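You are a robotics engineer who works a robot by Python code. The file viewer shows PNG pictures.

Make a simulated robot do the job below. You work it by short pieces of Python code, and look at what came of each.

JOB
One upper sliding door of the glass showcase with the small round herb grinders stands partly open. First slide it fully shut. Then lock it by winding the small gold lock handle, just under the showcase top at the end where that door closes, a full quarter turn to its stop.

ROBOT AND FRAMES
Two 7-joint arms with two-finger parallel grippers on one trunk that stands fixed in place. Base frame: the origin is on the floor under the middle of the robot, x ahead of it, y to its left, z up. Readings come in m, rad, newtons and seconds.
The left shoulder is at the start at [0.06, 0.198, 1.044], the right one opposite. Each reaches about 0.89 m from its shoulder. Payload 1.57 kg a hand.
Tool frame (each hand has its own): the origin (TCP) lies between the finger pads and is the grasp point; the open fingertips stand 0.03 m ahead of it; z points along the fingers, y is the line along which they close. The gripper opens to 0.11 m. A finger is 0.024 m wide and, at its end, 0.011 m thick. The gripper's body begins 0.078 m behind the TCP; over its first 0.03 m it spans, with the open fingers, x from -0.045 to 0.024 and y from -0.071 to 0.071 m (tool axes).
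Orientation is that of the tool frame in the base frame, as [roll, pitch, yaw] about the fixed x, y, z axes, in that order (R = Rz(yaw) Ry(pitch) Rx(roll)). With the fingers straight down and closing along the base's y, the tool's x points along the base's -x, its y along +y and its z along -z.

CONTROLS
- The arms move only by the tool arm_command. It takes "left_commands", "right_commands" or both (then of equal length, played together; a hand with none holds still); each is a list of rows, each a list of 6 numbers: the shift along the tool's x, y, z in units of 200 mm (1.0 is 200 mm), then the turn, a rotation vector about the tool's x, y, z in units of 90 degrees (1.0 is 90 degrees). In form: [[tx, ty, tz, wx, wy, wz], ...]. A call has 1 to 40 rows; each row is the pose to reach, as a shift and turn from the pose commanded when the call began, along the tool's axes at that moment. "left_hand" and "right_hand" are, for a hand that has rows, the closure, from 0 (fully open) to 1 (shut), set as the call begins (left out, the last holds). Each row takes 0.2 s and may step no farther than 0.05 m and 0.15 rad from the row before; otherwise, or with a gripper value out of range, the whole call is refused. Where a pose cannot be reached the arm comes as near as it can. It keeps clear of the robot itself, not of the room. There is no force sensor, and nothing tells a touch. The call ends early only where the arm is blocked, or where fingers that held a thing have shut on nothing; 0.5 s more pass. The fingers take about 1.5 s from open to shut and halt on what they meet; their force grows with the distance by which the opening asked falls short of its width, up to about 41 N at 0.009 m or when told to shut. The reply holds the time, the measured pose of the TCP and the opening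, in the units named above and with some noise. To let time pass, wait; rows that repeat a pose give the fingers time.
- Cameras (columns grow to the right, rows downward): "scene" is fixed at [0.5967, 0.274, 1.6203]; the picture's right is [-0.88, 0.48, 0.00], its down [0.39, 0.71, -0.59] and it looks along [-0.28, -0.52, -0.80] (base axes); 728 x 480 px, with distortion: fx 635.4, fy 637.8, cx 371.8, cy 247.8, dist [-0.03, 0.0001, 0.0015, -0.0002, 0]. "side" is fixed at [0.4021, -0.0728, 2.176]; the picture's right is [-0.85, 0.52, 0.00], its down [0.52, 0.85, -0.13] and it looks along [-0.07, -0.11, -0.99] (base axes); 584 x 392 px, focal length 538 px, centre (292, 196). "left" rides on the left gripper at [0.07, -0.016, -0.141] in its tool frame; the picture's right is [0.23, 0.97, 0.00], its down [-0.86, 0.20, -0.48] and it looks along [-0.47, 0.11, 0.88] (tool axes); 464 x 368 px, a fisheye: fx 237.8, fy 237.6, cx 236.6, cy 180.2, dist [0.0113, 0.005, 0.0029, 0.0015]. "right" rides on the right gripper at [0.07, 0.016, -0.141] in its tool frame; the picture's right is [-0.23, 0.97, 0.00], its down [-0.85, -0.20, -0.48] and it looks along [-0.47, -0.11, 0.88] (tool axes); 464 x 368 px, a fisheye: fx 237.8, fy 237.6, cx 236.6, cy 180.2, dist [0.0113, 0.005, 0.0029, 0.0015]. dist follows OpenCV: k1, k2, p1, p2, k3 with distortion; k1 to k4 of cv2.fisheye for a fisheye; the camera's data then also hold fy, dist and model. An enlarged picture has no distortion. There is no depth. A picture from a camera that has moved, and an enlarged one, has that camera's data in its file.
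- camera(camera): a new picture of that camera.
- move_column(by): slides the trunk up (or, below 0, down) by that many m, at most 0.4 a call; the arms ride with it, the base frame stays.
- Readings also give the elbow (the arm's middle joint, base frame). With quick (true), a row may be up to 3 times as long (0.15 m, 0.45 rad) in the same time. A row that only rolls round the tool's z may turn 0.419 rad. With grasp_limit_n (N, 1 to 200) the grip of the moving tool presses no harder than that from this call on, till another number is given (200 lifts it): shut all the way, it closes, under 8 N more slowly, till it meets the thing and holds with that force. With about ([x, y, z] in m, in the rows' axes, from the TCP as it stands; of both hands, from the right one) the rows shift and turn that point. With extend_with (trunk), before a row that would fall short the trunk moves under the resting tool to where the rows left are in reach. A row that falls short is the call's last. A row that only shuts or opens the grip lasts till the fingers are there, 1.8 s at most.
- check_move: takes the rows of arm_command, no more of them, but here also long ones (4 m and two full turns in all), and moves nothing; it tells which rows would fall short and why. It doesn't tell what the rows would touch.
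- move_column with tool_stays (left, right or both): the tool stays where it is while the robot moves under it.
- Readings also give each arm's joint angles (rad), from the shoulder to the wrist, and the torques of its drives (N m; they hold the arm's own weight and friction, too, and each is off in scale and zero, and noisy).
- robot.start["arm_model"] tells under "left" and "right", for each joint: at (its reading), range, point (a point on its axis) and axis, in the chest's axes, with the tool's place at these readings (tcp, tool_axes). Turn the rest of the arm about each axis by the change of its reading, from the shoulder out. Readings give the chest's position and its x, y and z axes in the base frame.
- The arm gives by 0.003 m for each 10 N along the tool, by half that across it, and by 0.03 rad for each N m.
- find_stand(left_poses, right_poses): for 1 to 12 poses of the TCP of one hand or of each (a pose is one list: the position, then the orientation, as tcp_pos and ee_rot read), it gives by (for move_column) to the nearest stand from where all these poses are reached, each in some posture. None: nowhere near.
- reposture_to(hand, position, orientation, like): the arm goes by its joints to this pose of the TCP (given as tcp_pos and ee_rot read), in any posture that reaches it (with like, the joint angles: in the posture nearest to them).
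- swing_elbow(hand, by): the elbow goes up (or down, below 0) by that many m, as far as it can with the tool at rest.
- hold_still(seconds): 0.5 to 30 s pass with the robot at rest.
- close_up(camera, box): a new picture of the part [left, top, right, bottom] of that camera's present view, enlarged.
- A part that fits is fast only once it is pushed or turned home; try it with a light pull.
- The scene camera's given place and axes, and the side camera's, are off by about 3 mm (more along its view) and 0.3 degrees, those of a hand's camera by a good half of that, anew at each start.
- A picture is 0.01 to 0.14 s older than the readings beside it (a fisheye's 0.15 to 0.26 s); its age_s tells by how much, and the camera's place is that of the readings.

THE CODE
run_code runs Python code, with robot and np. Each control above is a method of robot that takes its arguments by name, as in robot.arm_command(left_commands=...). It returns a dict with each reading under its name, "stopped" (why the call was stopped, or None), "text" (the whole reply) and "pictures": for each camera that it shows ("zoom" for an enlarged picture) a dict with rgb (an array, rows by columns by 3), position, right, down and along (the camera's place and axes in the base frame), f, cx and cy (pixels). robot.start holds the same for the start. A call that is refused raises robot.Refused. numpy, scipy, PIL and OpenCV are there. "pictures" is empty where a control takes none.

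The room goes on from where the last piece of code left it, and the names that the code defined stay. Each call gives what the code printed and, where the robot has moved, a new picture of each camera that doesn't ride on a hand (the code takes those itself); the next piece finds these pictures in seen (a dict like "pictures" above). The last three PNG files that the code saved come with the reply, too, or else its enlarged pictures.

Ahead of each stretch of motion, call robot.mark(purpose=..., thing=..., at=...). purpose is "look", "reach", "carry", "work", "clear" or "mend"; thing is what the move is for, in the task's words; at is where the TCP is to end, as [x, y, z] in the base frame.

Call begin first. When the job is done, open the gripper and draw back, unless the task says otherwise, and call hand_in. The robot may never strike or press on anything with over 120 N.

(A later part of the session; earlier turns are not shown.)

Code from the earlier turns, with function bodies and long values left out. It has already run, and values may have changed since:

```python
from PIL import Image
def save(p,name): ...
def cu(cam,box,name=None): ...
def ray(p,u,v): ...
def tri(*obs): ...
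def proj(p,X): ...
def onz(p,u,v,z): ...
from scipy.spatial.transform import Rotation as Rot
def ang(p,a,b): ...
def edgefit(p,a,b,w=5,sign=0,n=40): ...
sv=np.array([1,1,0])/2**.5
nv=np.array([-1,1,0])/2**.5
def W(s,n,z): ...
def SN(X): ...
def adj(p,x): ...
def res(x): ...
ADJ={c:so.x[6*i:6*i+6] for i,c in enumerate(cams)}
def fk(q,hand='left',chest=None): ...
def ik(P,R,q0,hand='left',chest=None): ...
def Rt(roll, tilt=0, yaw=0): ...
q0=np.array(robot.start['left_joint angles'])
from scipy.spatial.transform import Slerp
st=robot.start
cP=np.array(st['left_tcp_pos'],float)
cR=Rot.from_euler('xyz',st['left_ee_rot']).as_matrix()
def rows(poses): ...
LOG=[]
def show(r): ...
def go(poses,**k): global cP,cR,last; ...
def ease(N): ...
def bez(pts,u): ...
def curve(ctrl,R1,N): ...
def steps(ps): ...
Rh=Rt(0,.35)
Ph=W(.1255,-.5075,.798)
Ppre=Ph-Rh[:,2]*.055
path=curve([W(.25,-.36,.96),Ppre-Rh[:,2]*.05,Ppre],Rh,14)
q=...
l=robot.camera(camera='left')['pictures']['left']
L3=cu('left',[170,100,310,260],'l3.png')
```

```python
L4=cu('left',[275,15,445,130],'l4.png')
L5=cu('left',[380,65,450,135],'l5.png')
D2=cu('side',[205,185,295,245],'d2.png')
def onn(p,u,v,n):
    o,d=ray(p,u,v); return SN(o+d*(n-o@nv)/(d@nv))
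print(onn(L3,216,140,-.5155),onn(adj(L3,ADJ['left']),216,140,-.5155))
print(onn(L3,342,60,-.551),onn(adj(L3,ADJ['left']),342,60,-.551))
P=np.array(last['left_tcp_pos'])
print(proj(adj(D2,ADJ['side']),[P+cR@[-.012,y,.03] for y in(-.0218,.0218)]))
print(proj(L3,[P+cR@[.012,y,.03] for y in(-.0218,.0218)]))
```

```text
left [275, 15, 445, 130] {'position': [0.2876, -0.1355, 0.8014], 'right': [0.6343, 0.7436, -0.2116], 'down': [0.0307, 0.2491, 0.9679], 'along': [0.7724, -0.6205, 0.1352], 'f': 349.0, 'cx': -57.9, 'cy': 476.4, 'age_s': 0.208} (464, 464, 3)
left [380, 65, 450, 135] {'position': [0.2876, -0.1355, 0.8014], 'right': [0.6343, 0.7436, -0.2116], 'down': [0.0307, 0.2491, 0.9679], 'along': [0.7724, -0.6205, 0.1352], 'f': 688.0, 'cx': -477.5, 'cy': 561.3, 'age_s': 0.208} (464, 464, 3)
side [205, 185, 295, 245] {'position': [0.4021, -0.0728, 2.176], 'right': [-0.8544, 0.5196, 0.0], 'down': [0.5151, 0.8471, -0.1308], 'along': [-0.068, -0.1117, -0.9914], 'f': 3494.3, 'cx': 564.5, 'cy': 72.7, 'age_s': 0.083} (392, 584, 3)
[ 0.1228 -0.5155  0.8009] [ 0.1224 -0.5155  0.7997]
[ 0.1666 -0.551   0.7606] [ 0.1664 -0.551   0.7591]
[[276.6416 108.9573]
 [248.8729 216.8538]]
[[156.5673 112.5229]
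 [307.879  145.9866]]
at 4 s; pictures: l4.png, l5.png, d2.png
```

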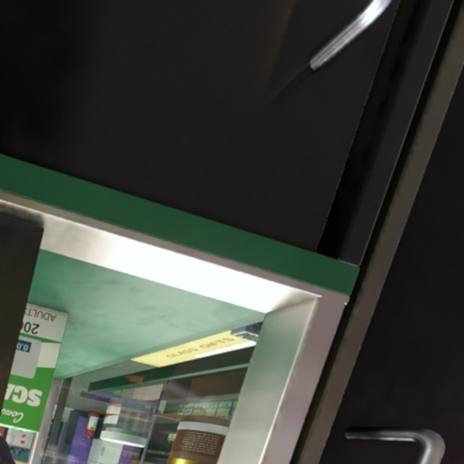

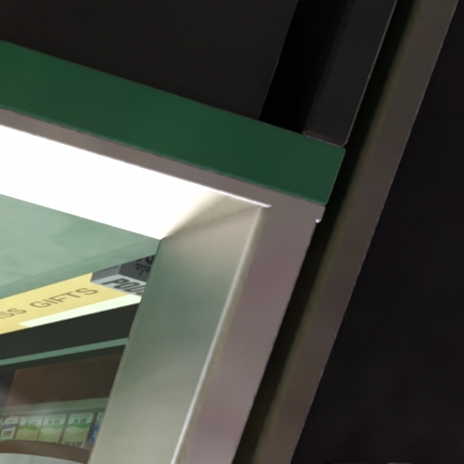

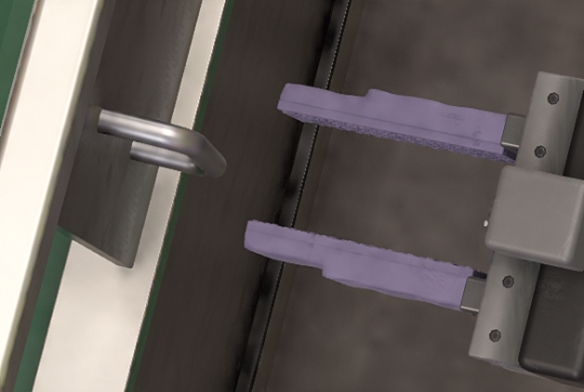

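```python
print(onn(L5,260,210,-.5413),onn(adj(L5,ADJ['left']),260,210,-.5413), onn(L4,44,225,-.551))
Ph=W(.125,-.5065,.797)
go(curve([Ph],Rh,4))
r=go([(Ph,Rh)],left_hand=1.0,grasp_limit_n=25)
D3=cu('side',[195,185,285,245],'d3.png')
C3=cu('scene',[220,230,350,340],'c3.png')
```

```text
[ 0.3669 -0.5413  0.6568] [ 0.3674 -0.5413  0.6548] [ 0.166  -0.551   0.6551]
t 5.8 stop None snz [ 0.1262 -0.5075  0.7984] err mm [ 1.2186 -0.9905  1.4   ] roterr deg [-0.18  0.22 -0.06] grip 0.0436
  q [-1.522, 1.438, -0.641, 1.983, 0.187, -0.904, 0.539] tau [-2.77, -16.86, -5.14, -4.09, 0.35, -0.89, -0.1] elbow [0.0941, -0.0854, 1.1619] chest [-0.0002, -0.0002, 1.0448]
t 7.6 stop None snz [ 0.1257 -0.5076  0.7979] err mm [ 0.6529 -1.132   0.9   ] roterr deg [-0.04  0.05  0.1 ] grip 0.0096
  q [-1.524, 1.44, -0.639, 1.983, 0.188, -0.904, 0.536] tau [-2.06, -16.86, -5.7, -3.48, 0.56, -1.02, -0.1] elbow [0.0941, -0.0854, 1.1619] chest [-0.0002, -0.0004, 1.0447]
side [195, 185, 285, 245] {'position': [0.4021, -0.0728, 2.176], 'right': [-0.8544, 0.5196, 0.0], 'down': [0.5151, 0.8471, -0.1308], 'along': [-0.068, -0.1117, -0.9914], 'f': 3494.3, 'cx': 629.4, 'cy': 72.7, 'age_s': 0.118} (392, 584, 3)
scene [220, 230, 350, 340] {'position': [0.5967, 0.274, 1.6203], 'right': [-0.8775, 0.4795, 0.0], 'down': [0.3859, 0.7061, -0.5937], 'along': [-0.2847, -0.521, -0.8047], 'f': 2773.2, 'cx': 743.3, 'cy': 77.6, 'age_s': 0.078} (479, 728, 3)
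at 8 s; pictures: scene, side, d3.png, c3.png
```

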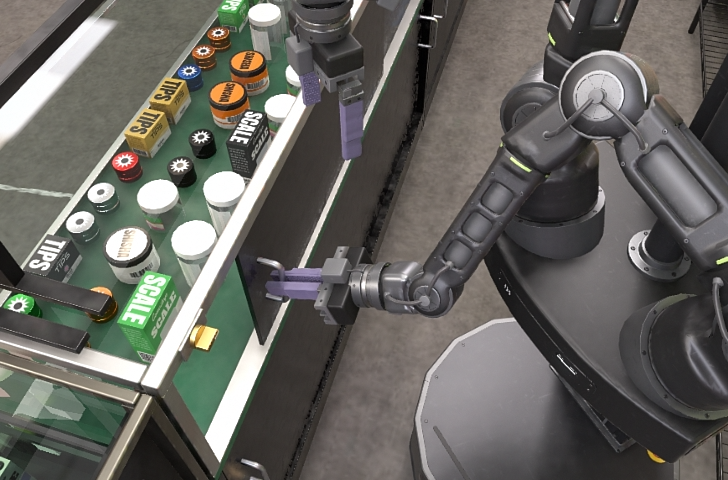

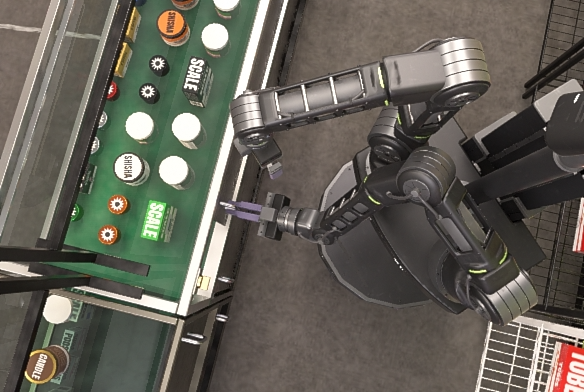

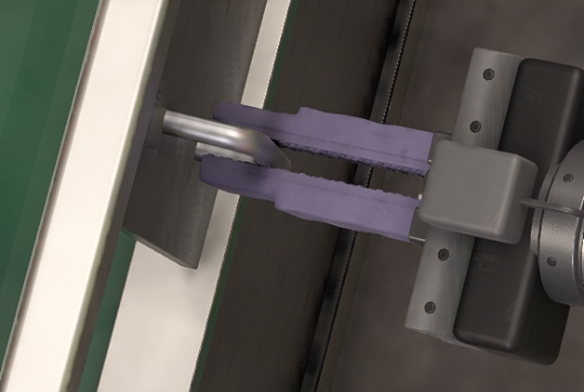

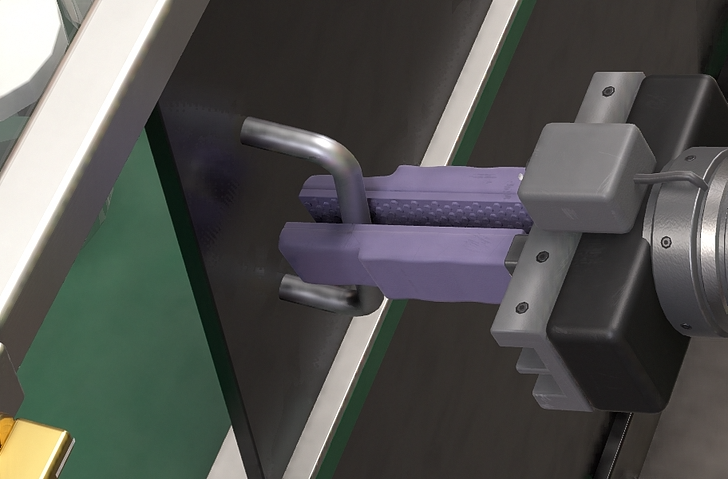

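```python
robot.mark(purpose='work',thing='upper sliding door (slide it shut)',at=(Ph+sv*.202).tolist())
r=go(curve([Ph+sv*.192],Rh,14))
G2=cu('side',[180,255,245,320],'g2.png')
l=robot.camera(camera='left')['pictures']['left'];save(l,'l.png')
L6=cu('left',[260,0,380,130],'l6.png')
```

```text
t 10.8 stop None snz [ 0.3173 -0.5063  0.798 ] err mm [0.3495 0.2115 1.    ] roterr deg [0.15 0.33 0.06] grip 0.0096
  q [-1.11, 1.459, -0.864, 1.913, -0.271, -1.138, 0.698] tau [-3.5, -17.08, -6.79, -3.32, 1.25, -0.51, -0.1] elbow [0.2239, -0.0454, 1.1422] chest [0.0005, -0.0008, 1.0444]
side [180, 255, 245, 320] {'position': [0.4021, -0.0728, 2.176], 'right': [-0.8544, 0.5196, 0.0], 'down': [0.5151, 0.8471, -0.1308], 'along': [-0.068, -0.1117, -0.9914], 'f': 3247.6, 'cx': 771.4, 'cy': -355.8, 'age_s': 0.109} (392, 584, 3)
left [260, 0, 380, 130] {'position': [0.4601, -0.0343, 0.784], 'right': [0.6374, 0.7409, -0.2117], 'down': [0.0331, 0.2481, 0.9682], 'along': [0.7698, -0.6241, 0.1336], 'f': 524.6, 'cx': -23.8, 'cy': 576.5, 'age_s': 0.2} (464, 464, 3)
at 11 s; pictures: scene, side, g2.png, l.png, l6.png
```

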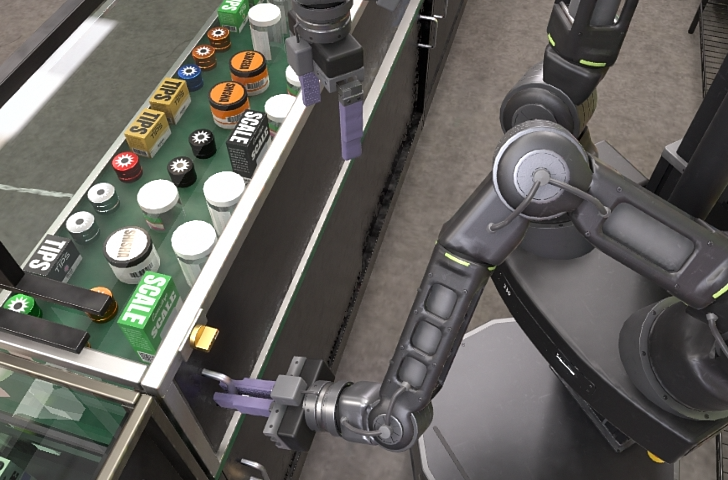

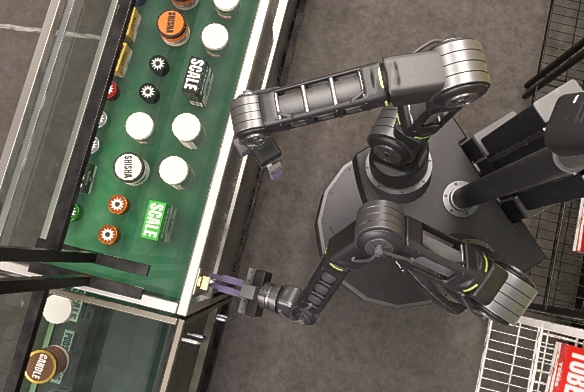

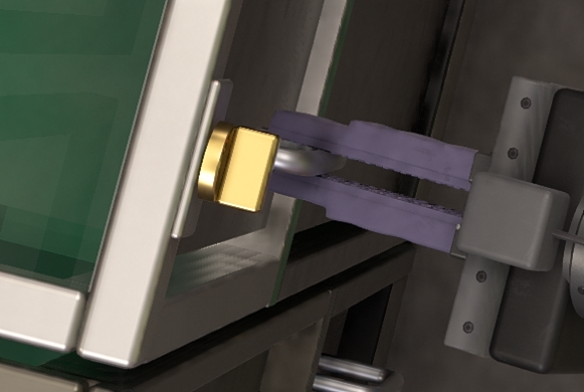

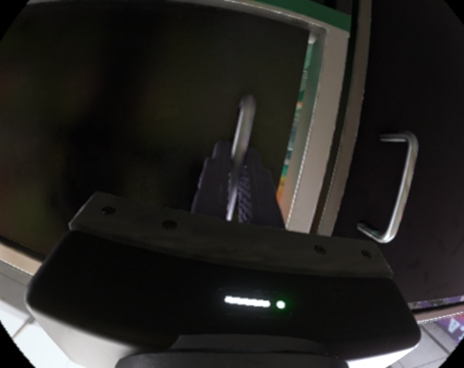

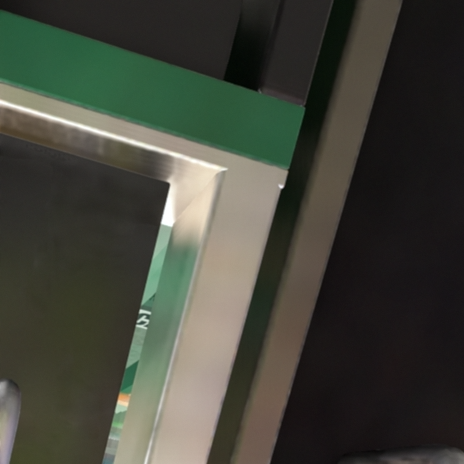

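```python
p=adj(L6,ADJ['left'])
print(onn(p,170,183,-.551),onn(p,221,171,-.5413),SN(onz(p,173,226,.6545)),SN(onz(p,221,171,.6545)))
X,e=tri((p,221,171),(adj(L5,ADJ['left']),260,207));print(SN(X),e)
X,e=tri((p,173,226),(adj(L5,ADJ['left']),161,239));print(SN(X),e)
def jac(q):
    p,R,_=fk(q);J=np.zeros((6,7))
    for i in range(7):
        d=np.zeros(7);d[i]=1e-5;p2,R2,_=fk(np.array(q)+d)
        J[:3,i]=(p2-p)/1e-5;J[3:,i]=Rot.from_matrix(R2@np.linalg.inv(R)).as_rotvec()/1e-5
    return J
print('tau per 10N along s',jac(last['left_joint angles'])[:3].T@sv*10)
```

```text
[ 0.3599 -0.551   0.6562] [ 0.3735 -0.5413  0.6542] [ 0.3733 -0.5779  0.6545] [ 0.3733 -0.5408  0.6545]
[ 0.3769 -0.5504  0.6482] [0.00013932708166355186, 0.0001393270816636325]
[ 0.3761 -0.5869  0.6493] [0.00010760264370846661, 0.00010760264370843538]
tau per 10N along s [ 5.0808 -0.094  -4.6141  1.711   1.6857  1.5667 -0.0001]
at 11 s; pictures: none, as the robot has not moved
```

```python
robot.mark(purpose='work',thing='upper sliding door (slide it shut)',at=(Ph+sv*.2075).tolist())
r=go([(Ph+sv*d,Rh) for d in(.197,.202,.2055,.2075)])
G2=cu('side',[180,255,245,320],'g2.png')
l=robot.camera(camera='left')['pictures']['left'];save(l,'l.png')
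L7=cu('left',[260,0,380,130],'l7.png')
```

```text
t 11.8 stop None snz [ 0.3241 -0.5073  0.7986] err mm [-8.433  -0.8491  1.6   ] roterr deg [0.51 0.22 0.2 ] grip 0.0096
  q [-1.082, 1.459, -0.873, 1.899, -0.297, -1.147, 0.703] tau [3.1, -17.95, -13.08, -2.78, 3.54, 1.52, -0.03] elbow [0.227, -0.0414, 1.1439] chest [0.0002, -0.0015, 1.0436]
side [180, 255, 245, 320] {'position': [0.4021, -0.0728, 2.176], 'right': [-0.8544, 0.5196, 0.0], 'down': [0.5151, 0.8471, -0.1308], 'along': [-0.068, -0.1117, -0.9914], 'f': 3247.6, 'cx': 771.4, 'cy': -355.8, 'age_s': 0.109} (392, 584, 3)
left [260, 0, 380, 130] {'position': [0.4664, -0.0286, 0.784], 'right': [0.6403, 0.7386, -0.2112], 'down': [0.0338, 0.2475, 0.9683], 'along': [0.7673, -0.6271, 0.1334], 'f': 524.6, 'cx': -23.8, 'cy': 576.5, 'age_s': 0.2} (464, 464, 3)
at 12 s; pictures: scene, side, g2.png, l.png, l7.png
```

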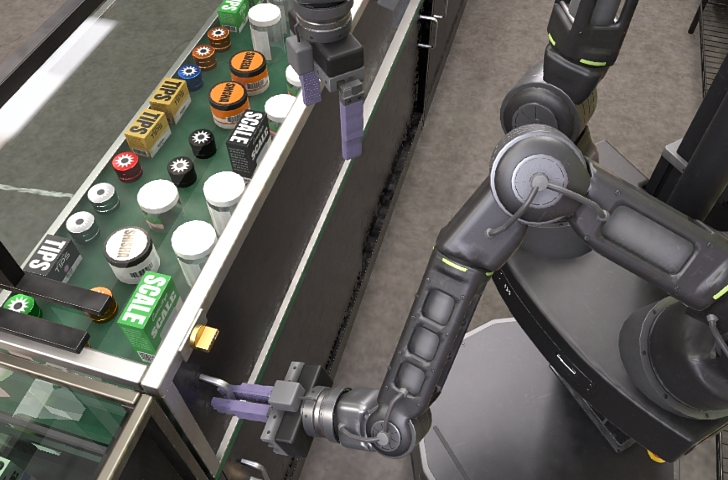

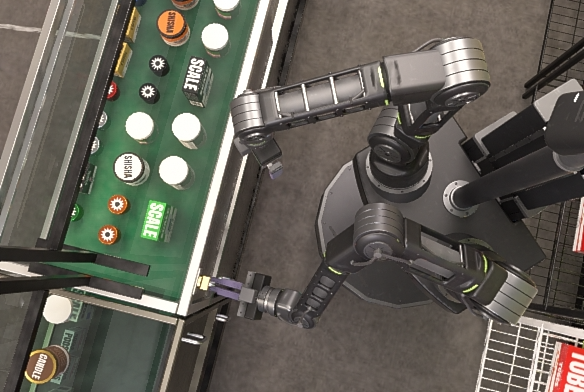

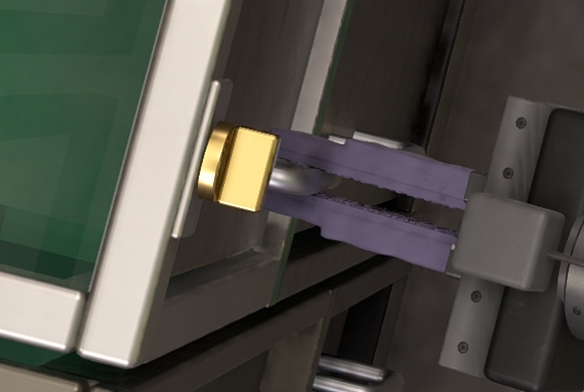

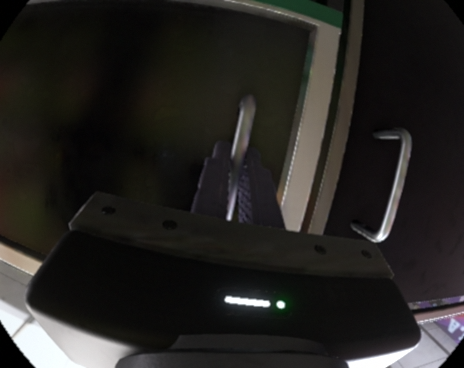

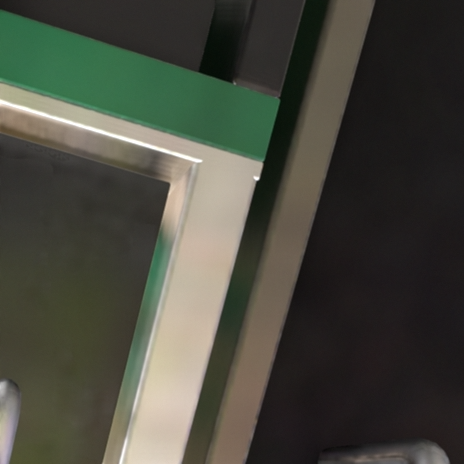

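```python
L8=cu('left',[295,15,330,50],'l8.png')
L9=cu('left',[265,140,320,215],'l9.png')
G3=cu('side',[190,285,225,312],'g3.png')
p=adj(L7,ADJ['left'])
print(onn(p,170,183,-.551),onn(p,195,163,-.5413))
```

```text
left [295, 15, 330, 50] {'position': [0.4664, -0.0286, 0.784], 'right': [0.6403, 0.7386, -0.2112], 'down': [0.0338, 0.2475, 0.9683], 'along': [0.7673, -0.6271, 0.1334], 'f': 1731.0, 'cx': -439.2, 'cy': 1530.5, 'age_s': 0.2} (464, 464, 3)
left [265, 140, 320, 215] {'position': [0.4664, -0.0286, 0.784], 'right': [0.6403, 0.7386, -0.2112], 'down': [0.0338, 0.2475, 0.9683], 'along': [0.7673, -0.6271, 0.1334], 'f': 1398.1, 'cx': -110.0, 'cy': 248.7, 'age_s': 0.2} (464, 464, 3)
side [190, 285, 225, 312] {'position': [0.4021, -0.0728, 2.176], 'right': [-0.8544, 0.5196, 0.0], 'down': [0.5151, 0.8471, -0.1308], 'along': [-0.068, -0.1117, -0.9914], 'f': 7818.3, 'cx': 1518.8, 'cy': -1292.1, 'age_s': 0.109} (392, 584, 3)
[ 0.3674 -0.551   0.6566] [ 0.3715 -0.5413  0.6545]
at 12 s; pictures: l8.png, l9.png, g3.png
```

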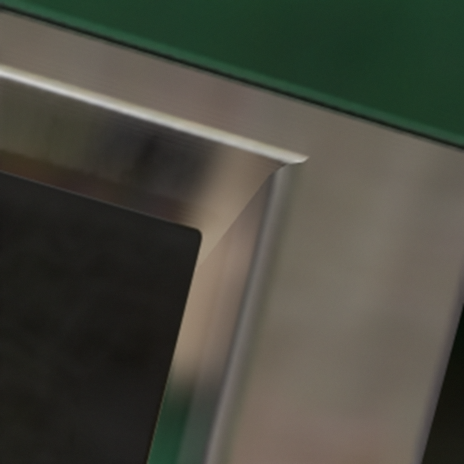

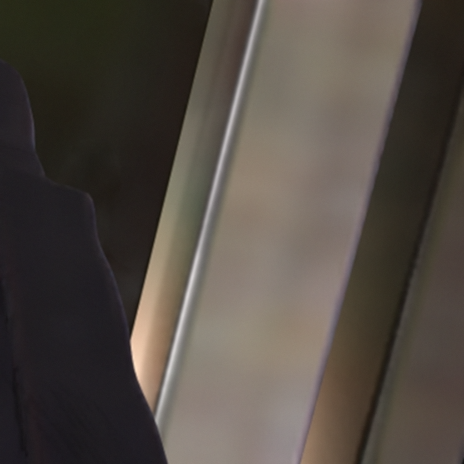

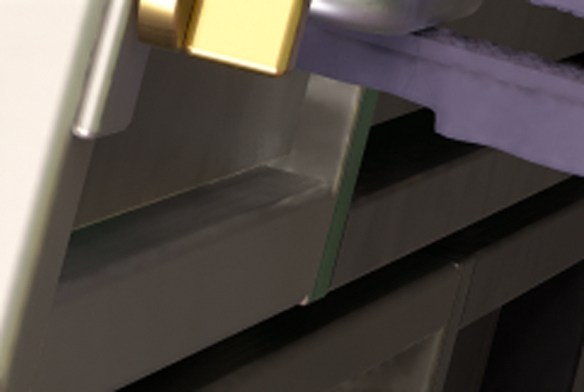

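```python
p=adj(L8,ADJ['left'])
print('junction',SN(onz(p,272,172,.6545)),SN(onz(p,199,261,.6545)))
print('door edge',onn(p,202,238,-.551),onn(p,148,460,-.551))
p=adj(L7,ADJ['left'])
print('lower door edge',onn(p,215,3,-.551),onn(p,200,70,-.551))
p=adj(L5,ADJ['left'])
print('L5 lower door edge',onn(p,297,3,-.551),onn(p,260,118,-.551),SN(onz(p,161,239,.6545)),SN(onz(p,250,209,.6545)))
def bright(p,name,g=.5):
    a=(np.asarray(p['rgb'])/255.)**g*255;Image.fromarray(a.astype(np.uint8)).resize((a.shape[1]*2,a.shape[0]*2),Image.BICUBIC).save(name)
bright(L7,'b1.png')
E2=cu('scene',[170,360,290,479]);bright(E2,'b2.png',.7)
E3=cu('scene',[330,0,450,110]);bright(E3,'b3.png',.7)
```

```text
junction [ 0.3709 -0.5425  0.6545] [ 0.3704 -0.5589  0.6545]
door edge [ 0.3678 -0.551   0.6571] [ 0.3678 -0.551   0.6801]
lower door edge [ 0.3678 -0.551   0.5984] [ 0.3683 -0.551   0.6194]
L5 lower door edge [ 0.3649 -0.551   0.5804] [ 0.3656 -0.551   0.6194] [ 0.3667 -0.5768  0.6545] [ 0.3652 -0.5429  0.6545]
scene [170, 360, 290, 479] {'position': [0.5967, 0.274, 1.6203], 'right': [-0.8775, 0.4795, 0.0], 'down': [0.3859, 0.7061, -0.5937], 'along': [-0.2847, -0.521, -0.8047], 'f': 2543.4, 'cx': 933.8, 'cy': -447.8, 'age_s': 0.069} (479, 728, 3)
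scene [330, 0, 450, 110] {'position': [0.5967, 0.274, 1.6203], 'right': [-0.8775, 0.4795, 0.0], 'down': [0.3859, 0.7061, -0.5937], 'along': [-0.2847, -0.521, -0.8047], 'f': 2743.7, 'cx': 284.6, 'cy': 1073.1, 'age_s': 0.069} (479, 728, 3)
at 12 s; pictures: b1.png, b2.png, b3.png
```

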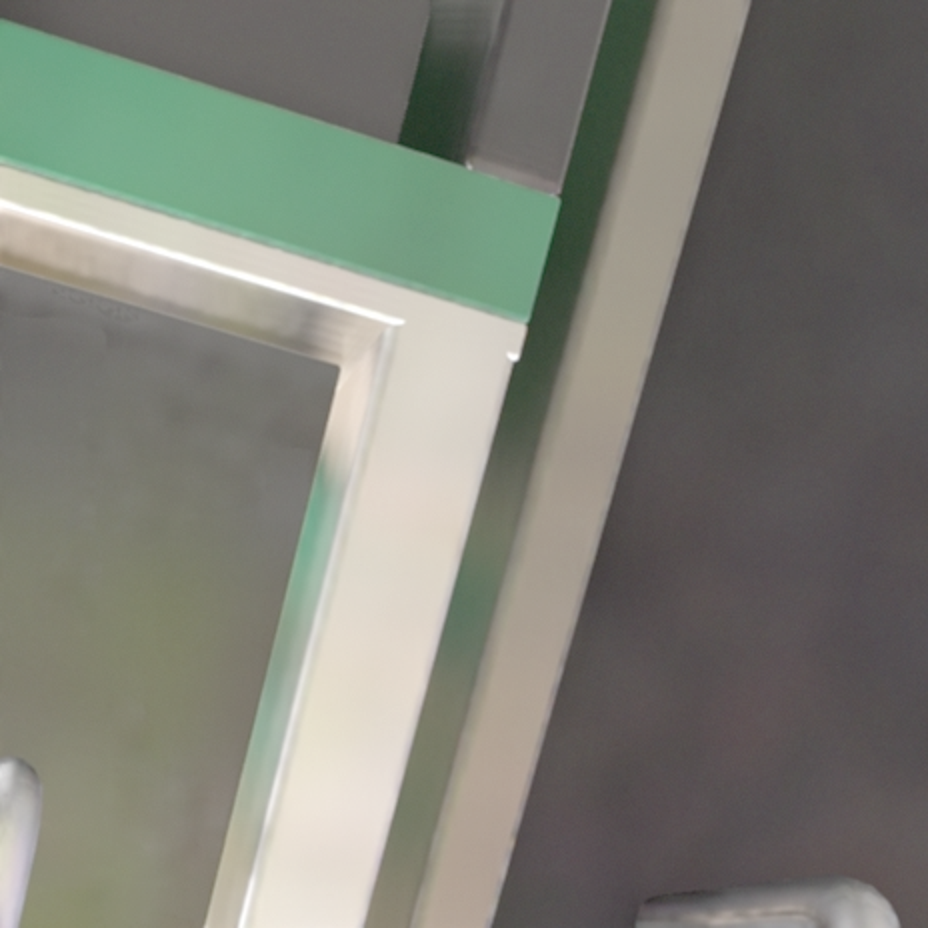

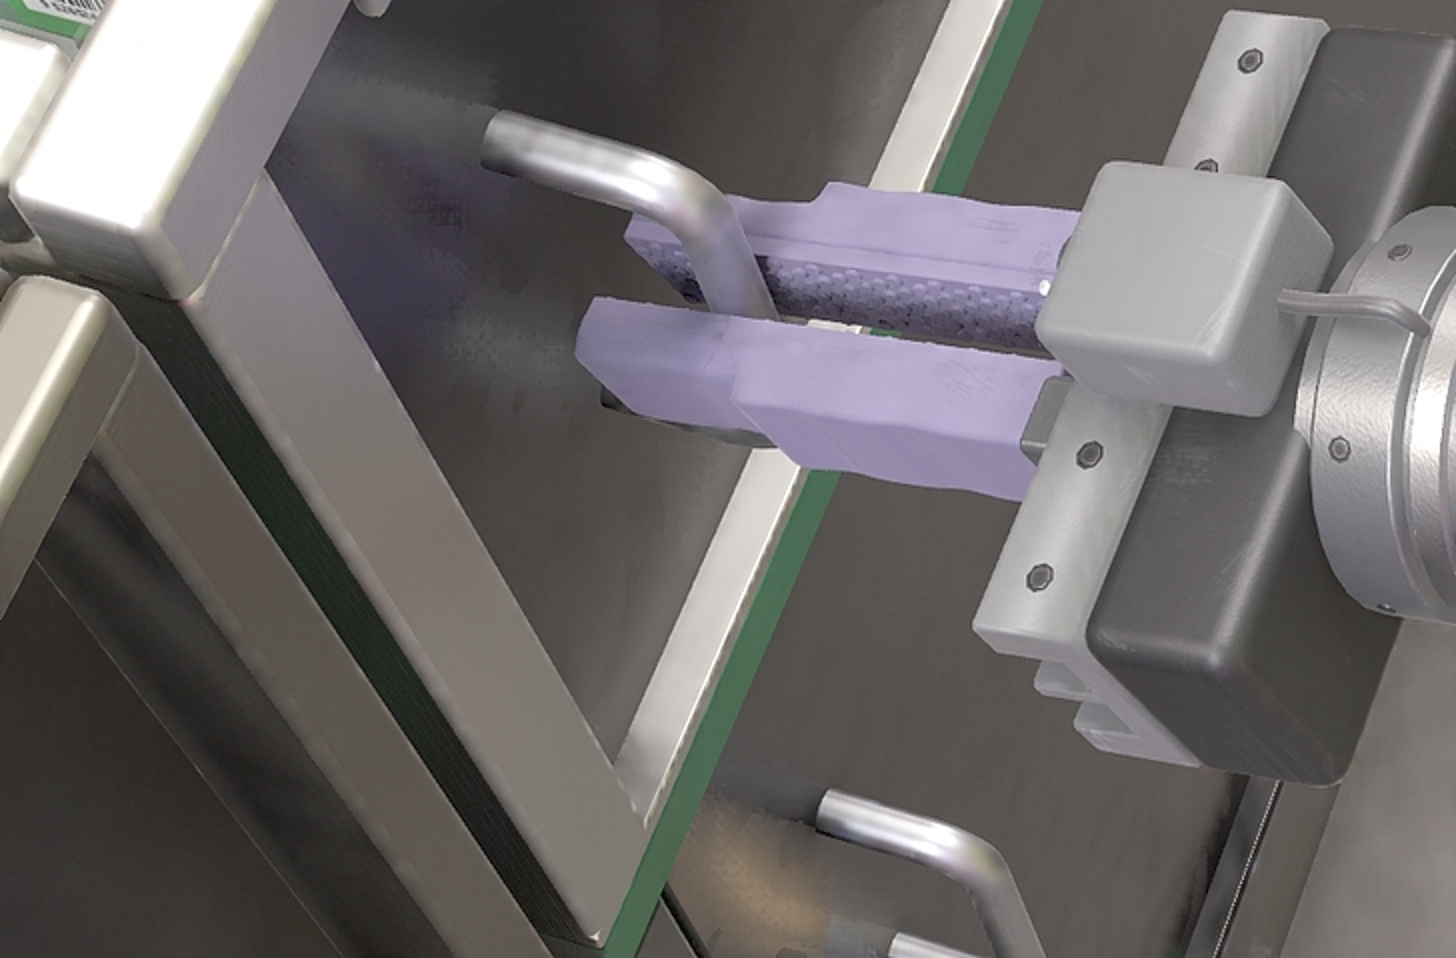

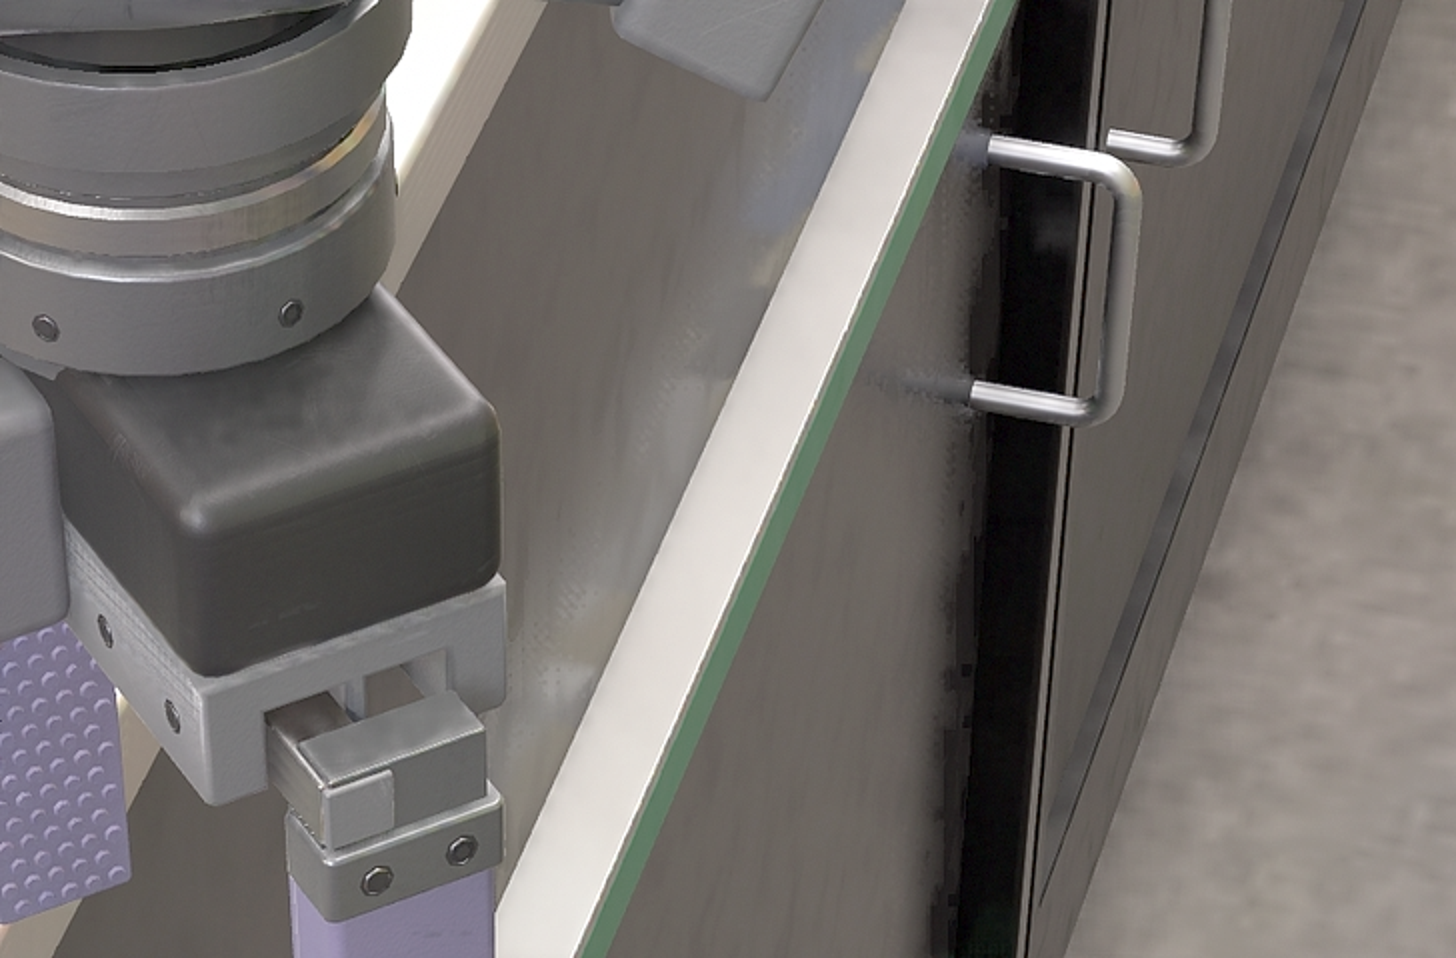

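```python
Rl=Rt(np.pi/2)
Pl=W(.3165,-.496,.949); Plpre=W(.3165,-.468,.949)
robot.mark(purpose='clear',thing='handle of the upper sliding door',at=W(.325,-.465,.815).tolist())
go([(cP,cR)],left_hand=0.68)
N=19;sl=Slerp([0,1],Rot.from_matrix([cR,Rl]))
ur=np.concatenate([np.zeros(3),ease(N-3)])
ctrl=[cP,W(.322,-.445,.812),W(.318,-.44,.86),W(.3165,-.448,.949),Plpre]
path=[(bez(ctrl,u),sl(min(w,1)).as_matrix()) for u,w in zip(np.arange(1,N+1)/N,ur)]
print(steps(path))
for P,R in path[:8]: print(SN(P),[SN(P+R@[0,y,.03]) for y in(-.0175,.0175)])
ck=robot.check_move(left_commands=rows(path))['text'];print(ck)
if 'every row' in ck:
    robot.mark(purpose='reach',thing='small gold lock handle',at=Pl.tolist())
    r=go(path)
    l=robot.camera(camera='left')['pictures']['left'];save(l,'l.png')
    u,v=proj(l,W(.3165,-.52,.949))[0]
    M1=cu('left',[int(u-50),int(v-50),int(u+50),int(v+50)],'m1.png')
    A2=cu('scene',[165,300,285,380],'a2.png')
```

```text
t 13.1 stop None snz [ 0.3335 -0.5063  0.7992] err mm [0.9716 0.2115 2.2   ] roterr deg [-0.14  0.1   0.02] grip 0.0349
  q [-1.072, 1.463, -0.876, 1.895, -0.293, -1.152, 0.702] tau [-5.26, -17.37, -4.83, -4.02, 0.68, -0.94, -0.11] elbow [0.2343, -0.0406, 1.1454] chest [0.0014, -0.0016, 1.0447]
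(np.float64(0.012766976760173741), 0.13208413778781566)
[ 0.3304 -0.4945  0.8007] [array([ 0.3129, -0.5226,  0.7904]), array([ 0.3479, -0.5226,  0.7904])]
[ 0.3285 -0.4842  0.8055] [array([ 0.311 , -0.5123,  0.7952]), array([ 0.346 , -0.5123,  0.7952])]
[ 0.3268 -0.4755  0.8115] [array([ 0.3093, -0.5036,  0.8012]), array([ 0.3443, -0.5036,  0.8012])]
[ 0.3252 -0.4682  0.8184] [array([ 0.308 , -0.4963,  0.8076]), array([ 0.343 , -0.4966,  0.8092])]
[ 0.3239 -0.4623  0.8264] [array([ 0.307 , -0.4903,  0.8148]), array([ 0.3418, -0.491 ,  0.8187])]
[ 0.3227 -0.4576  0.8353] [array([ 0.3064, -0.4856,  0.8227]), array([ 0.3407, -0.4866,  0.8295])]
[ 0.3216 -0.454   0.845 ] [array([ 0.3062, -0.4819,  0.8313]), array([ 0.3396, -0.4834,  0.8415])]
[ 0.3206 -0.4514  0.8554] [array([ 0.3062, -0.4793,  0.8406]), array([ 0.3383, -0.4812,  0.8545])]
every row is in reach
t 19.2 stop None snz [ 0.3158 -0.4668  0.9509] err mm [-0.7061  1.1681  1.9   ] roterr deg [0.01 0.15 0.06] grip 0.0349
  q [-0.15, 0.796, 0.134, 2.19, -0.515, -1.141, -1.831] tau [-4.95, -15.73, 4.74, -4.68, -0.43, -1.18, -0.03] elbow [0.3034, 0.2253, 1.237] chest [0.0009, -0.0009, 1.0451]
left [182, 94, 282, 194] {'position': [0.5034, 0.0421, 0.9365], 'right': [0.1582, 0.158, 0.9747], 'down': [-0.9433, -0.2674, 0.1966], 'along': [0.2918, -0.9505, 0.1067], 'f': 1040.2, 'cx': 253.5, 'cy': 401.9, 'age_s': 0.209} (464, 464, 3)
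scene [165, 300, 285, 380] {'position': [0.5967, 0.274, 1.6203], 'right': [-0.8775, 0.4795, 0.0], 'down': [0.3859, 0.7061, -0.5937], 'along': [-0.2847, -0.521, -0.8047], 'f': 3800.4, 'cx': 1244.1, 'cy': -311.2, 'age_s': 0.111} (479, 728, 3)
at 19 s; pictures: scene, side, l.png, m1.png, a2.png
```

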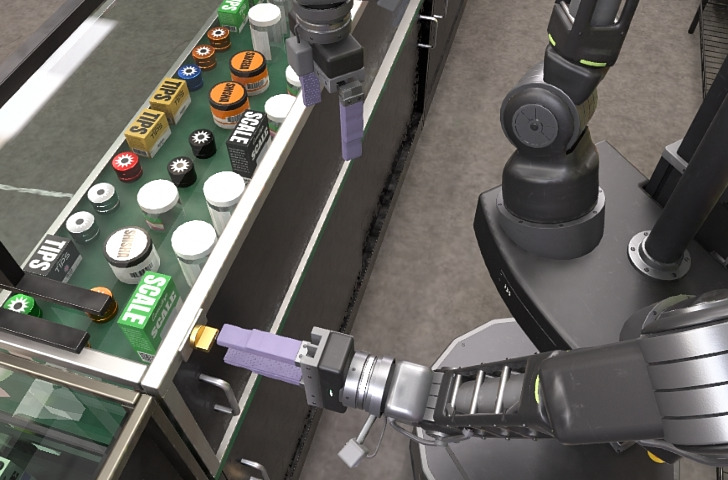

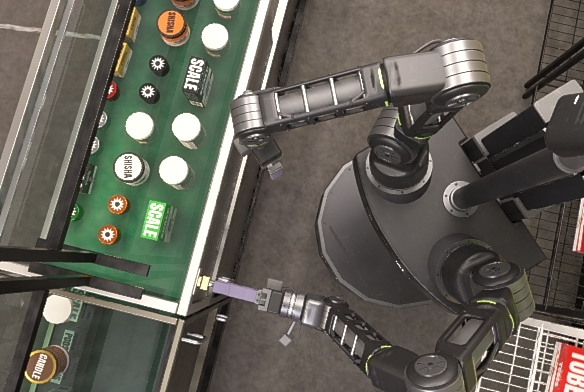

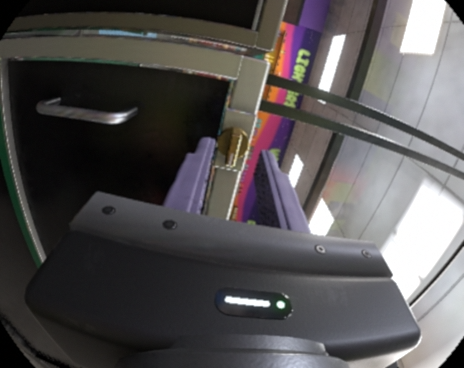

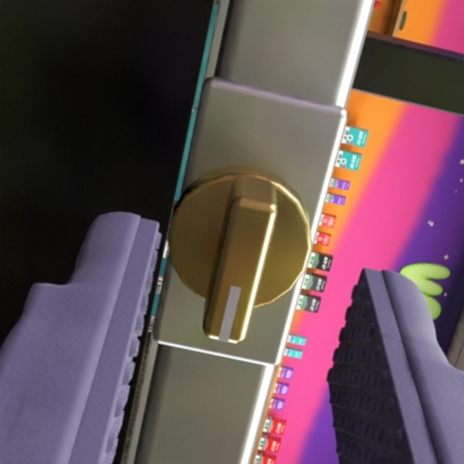

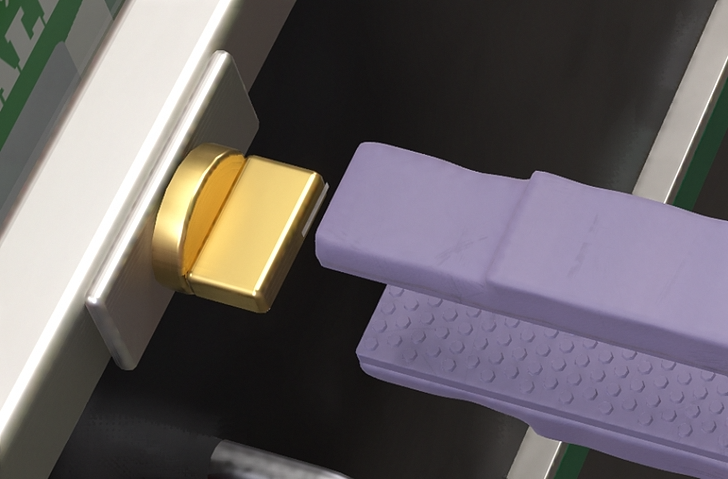

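```python
B2=cu('side',[185,262,255,308],'b2.png')
P=np.array(last['left_tcp_pos']);R=Rot.from_euler('xyz',last['left_ee_rot']).as_matrix()
pm=adj(M1,ADJ['left']);pa=adj(A2,ADJ['scene']);pb=adj(B2,ADJ['side'])
print('cam in tool',R.T@(M1['position']-P))
for nm,a,b in [('mark in',(235,287),(304,234)),('mark out',(224,341),(327,185)),('plate tl',(345,108),(92,304)),('plate tr',(278,365),(226,52)),('plate bl',(208,78),(131,368))]:
    X,e=tri((pm,*a),(pa,*b));X2,e2=tri((M1,*a),(pa,*b));print(nm,SN(X),np.round(e,4),SN(X2),np.round(e2,4))
print('face centre',onn(pm,238,274,-.513),onn(M1,238,274,-.513),'disc',onn(pm,240,242,-.529))
print('tips hand',proj(pm,[P+R@[.012,y,.03] for y in(-.0175,.0175)]),proj(M1,[P+R@[.012,y,.03] for y in(-.0175,.0175)]))
print('tips scene',proj(pa,[P+R@[x,y,.03] for x,y in((.012,-.0175),(.012,.0175),(-.012,.0285))]))
print('tips side',proj(pb,[P+R@[x,.0265,.03] for x in(-.012,.012)]))
for sg in(1,-1):
    ps=[(Pl,Rl)]+[(Pl,Rt(np.pi/2+sg*a)) for a in np.linspace(.1,1.62,16)]
    print(sg,robot.check_move(left_commands=rows(ps))['text'])
```

```text
side [185, 262, 255, 308] {'position': [0.4021, -0.0728, 2.176], 'right': [-0.8544, 0.5196, 0.0], 'down': [0.5151, 0.8471, -0.1308], 'along': [-0.068, -0.1117, -0.9914], 'f': 4492.7, 'cx': 892.7, 'cy': -546.5, 'age_s': 0.084} (392, 584, 3)
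cam in tool [ 0.0703 -0.0145 -0.1405]
mark in [ 0.3118 -0.5121  0.9485] [0.0016 0.0016] [ 0.3125 -0.5117  0.9496] [0.0014 0.0014]
mark out [ 0.3003 -0.5121  0.9488] [0.0018 0.0018] [ 0.301  -0.5117  0.9499] [0.0016 0.0016]
plate tl [ 0.344  -0.5387  0.9636] [0.0017 0.0017] [ 0.3445 -0.5382  0.9647] [0.0016 0.0016]
plate tr [ 0.2851 -0.5381  0.964 ] [0.0018 0.0018] [ 0.2858 -0.5376  0.965 ] [0.0015 0.0015]
plate bl [ 0.3434 -0.5381  0.9355] [0.0014 0.0014] [ 0.344  -0.5376  0.9367] [0.0013 0.0013]
face centre [ 0.3125 -0.513   0.949 ] [ 0.3132 -0.513   0.9501] disc [ 0.3132 -0.529   0.949 ]
tips hand [[166.8526 207.3308]
 [364.7626 251.3147]] [[159.6441 209.5502]
 [358.442  253.4254]]
tips scene [[360.498  351.6842]
 [326.7497 267.9638]
 [367.6726 134.9901]]
tips side [[254.1724 157.1308]
 [231.0863 246.7551]]
1 every row is in reach
-1 every row is in reach
at 19 s; pictures: scene, side, b2.png
```

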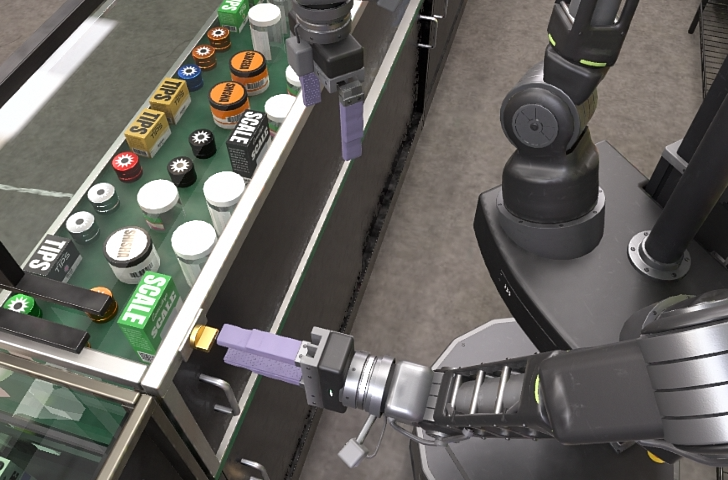

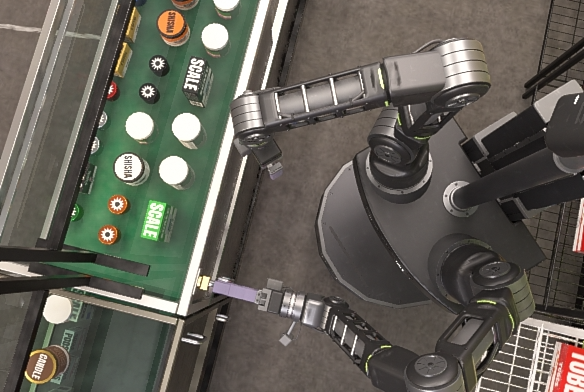

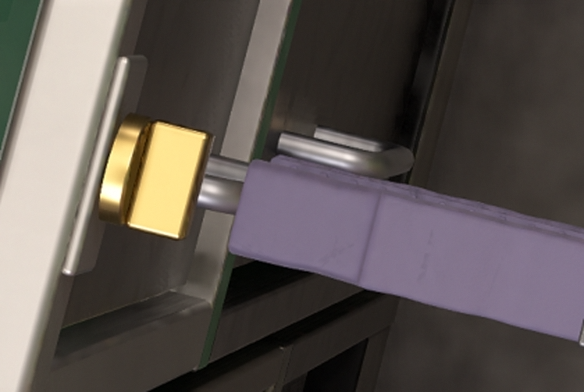

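```python
Pl=W(.3148,-.4955,.9473)
robot.mark(purpose='reach',thing='small gold lock handle',at=Pl.tolist())
go(curve([Pl],Rl,3))
r=go([(Pl,Rl)],left_hand=1.0,grasp_limit_n=18)
M2=cu('left',[182,104,282,204],'m2.png')
A3=cu('scene',[165,300,285,380],'a3.png')
B3=cu('side',[185,262,255,308],'b3.png')
```

```text
t 20.3 stop None snz [ 0.3149 -0.4945  0.9488] err mm [0.0746 1.0202 1.5   ] roterr deg [-0.1   0.15 -0.06] grip 0.0349
  q [-0.178, 0.848, 0.145, 2.094, -0.489, -1.098, -1.824] tau [-5.49, -16.4, 4.85, -5.31, -0.53, -1.11, -0.05] elbow [0.3093, 0.2129, 1.2264] chest [0.001, -0.0009, 1.0451]
t 22.9 stop None snz [ 0.3151 -0.4948  0.9485] err mm [0.2868 0.6667 1.2   ] roterr deg [-0.05  0.09 -0.06] grip 0.0089
  q [-0.178, 0.85, 0.145, 2.093, -0.49, -1.098, -1.824] tau [-5.3, -16.5, 5.0, -5.14, -0.43, -1.3, -0.08] elbow [0.3093, 0.2129, 1.2264] chest [0.001, -0.0009, 1.0451]
left [182, 104, 282, 204] {'position': [0.5214, 0.0222, 0.934], 'right': [0.1606, 0.1627, 0.9735], 'down': [-0.9425, -0.2674, 0.2003], 'along': [0.2929, -0.9498, 0.1104], 'f': 1050.3, 'cx': 253.8, 'cy': 355.4, 'age_s': 0.203} (464, 464, 3)
scene [165, 300, 285, 380] {'position': [0.5967, 0.274, 1.6203], 'right': [-0.8775, 0.4795, 0.0], 'down': [0.3859, 0.7061, -0.5937], 'along': [-0.2847, -0.521, -0.8047], 'f': 3800.4, 'cx': 1244.1, 'cy': -311.2, 'age_s': 0.106} (479, 728, 3)
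side [185, 262, 255, 308] {'position': [0.4021, -0.0728, 2.176], 'right': [-0.8544, 0.5196, 0.0], 'down': [0.5151, 0.8471, -0.1308], 'along': [-0.068, -0.1117, -0.9914], 'f': 4492.7, 'cx': 892.7, 'cy': -546.5, 'age_s': 0.079} (392, 584, 3)
at 23 s; pictures: scene, side, m2.png, a3.png, b3.png
```

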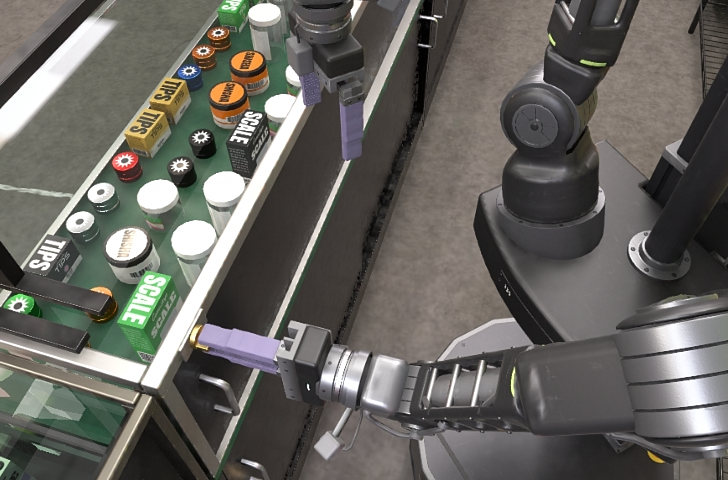

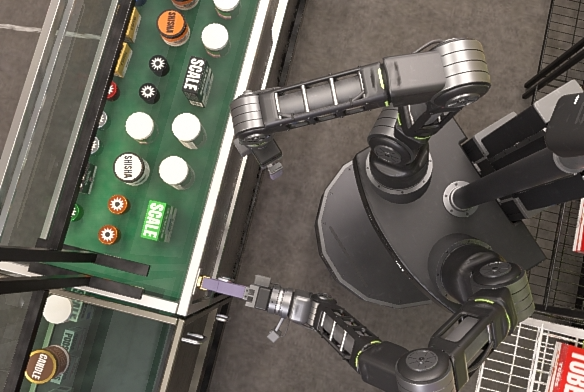

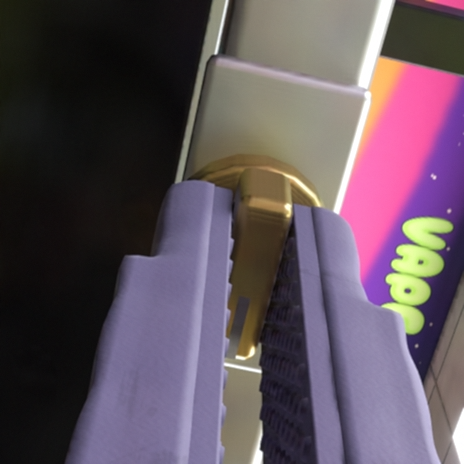

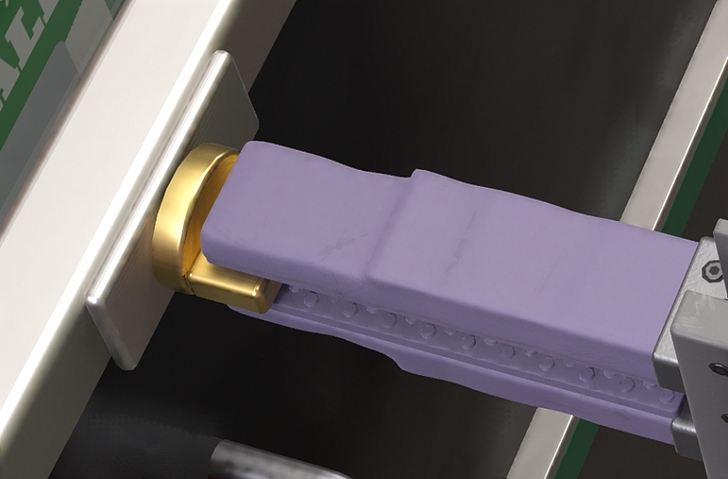

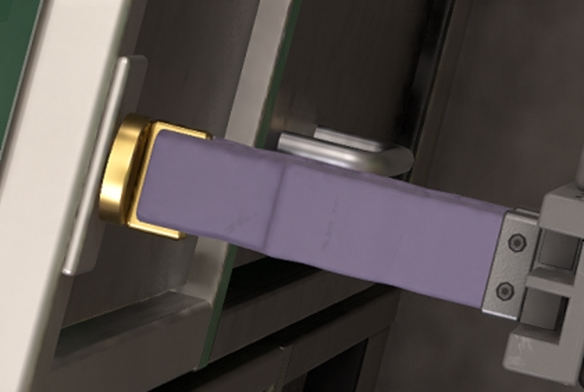

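```python
robot.mark(purpose='work',thing='small gold lock handle (quarter turn)',at=Pl.tolist())
r=go([(Pl,Rt(np.pi/2+a)) for a in(.05,.10,.14)])
M3=cu('left',[182,104,282,204],'m3.png')
A4=cu('scene',[165,300,285,380],'a4.png')
```

```text
t 24.5 stop None snz [ 0.3145 -0.4948  0.9485] err mm [-0.3496  0.7374  1.2   ] roterr deg [ 0.04  0.2  -0.8 ] grip 0.0119
  q [-0.215, 0.845, 0.11, 2.096, -0.478, -1.11, -1.93] tau [-6.34, -18.45, 5.69, -7.06, -0.87, -2.42, -0.61] elbow [0.3081, 0.2068, 1.2292] chest [0.0013, -0.001, 1.0451]
left [182, 104, 282, 204] {'position': [0.5237, 0.0222, 0.9426], 'right': [0.0729, 0.0713, 0.9948], 'down': [-0.9551, -0.2823, 0.0902], 'along': [0.2873, -0.9567, 0.0476], 'f': 1050.3, 'cx': 253.8, 'cy': 355.4, 'age_s': 0.203} (464, 464, 3)
scene [165, 300, 285, 380] {'position': [0.5967, 0.274, 1.6203], 'right': [-0.8775, 0.4795, 0.0], 'down': [0.3859, 0.7061, -0.5937], 'along': [-0.2847, -0.521, -0.8047], 'f': 3800.4, 'cx': 1244.1, 'cy': -311.2, 'age_s': 0.106} (479, 728, 3)
at 25 s; pictures: scene, side, m3.png, a4.png
```

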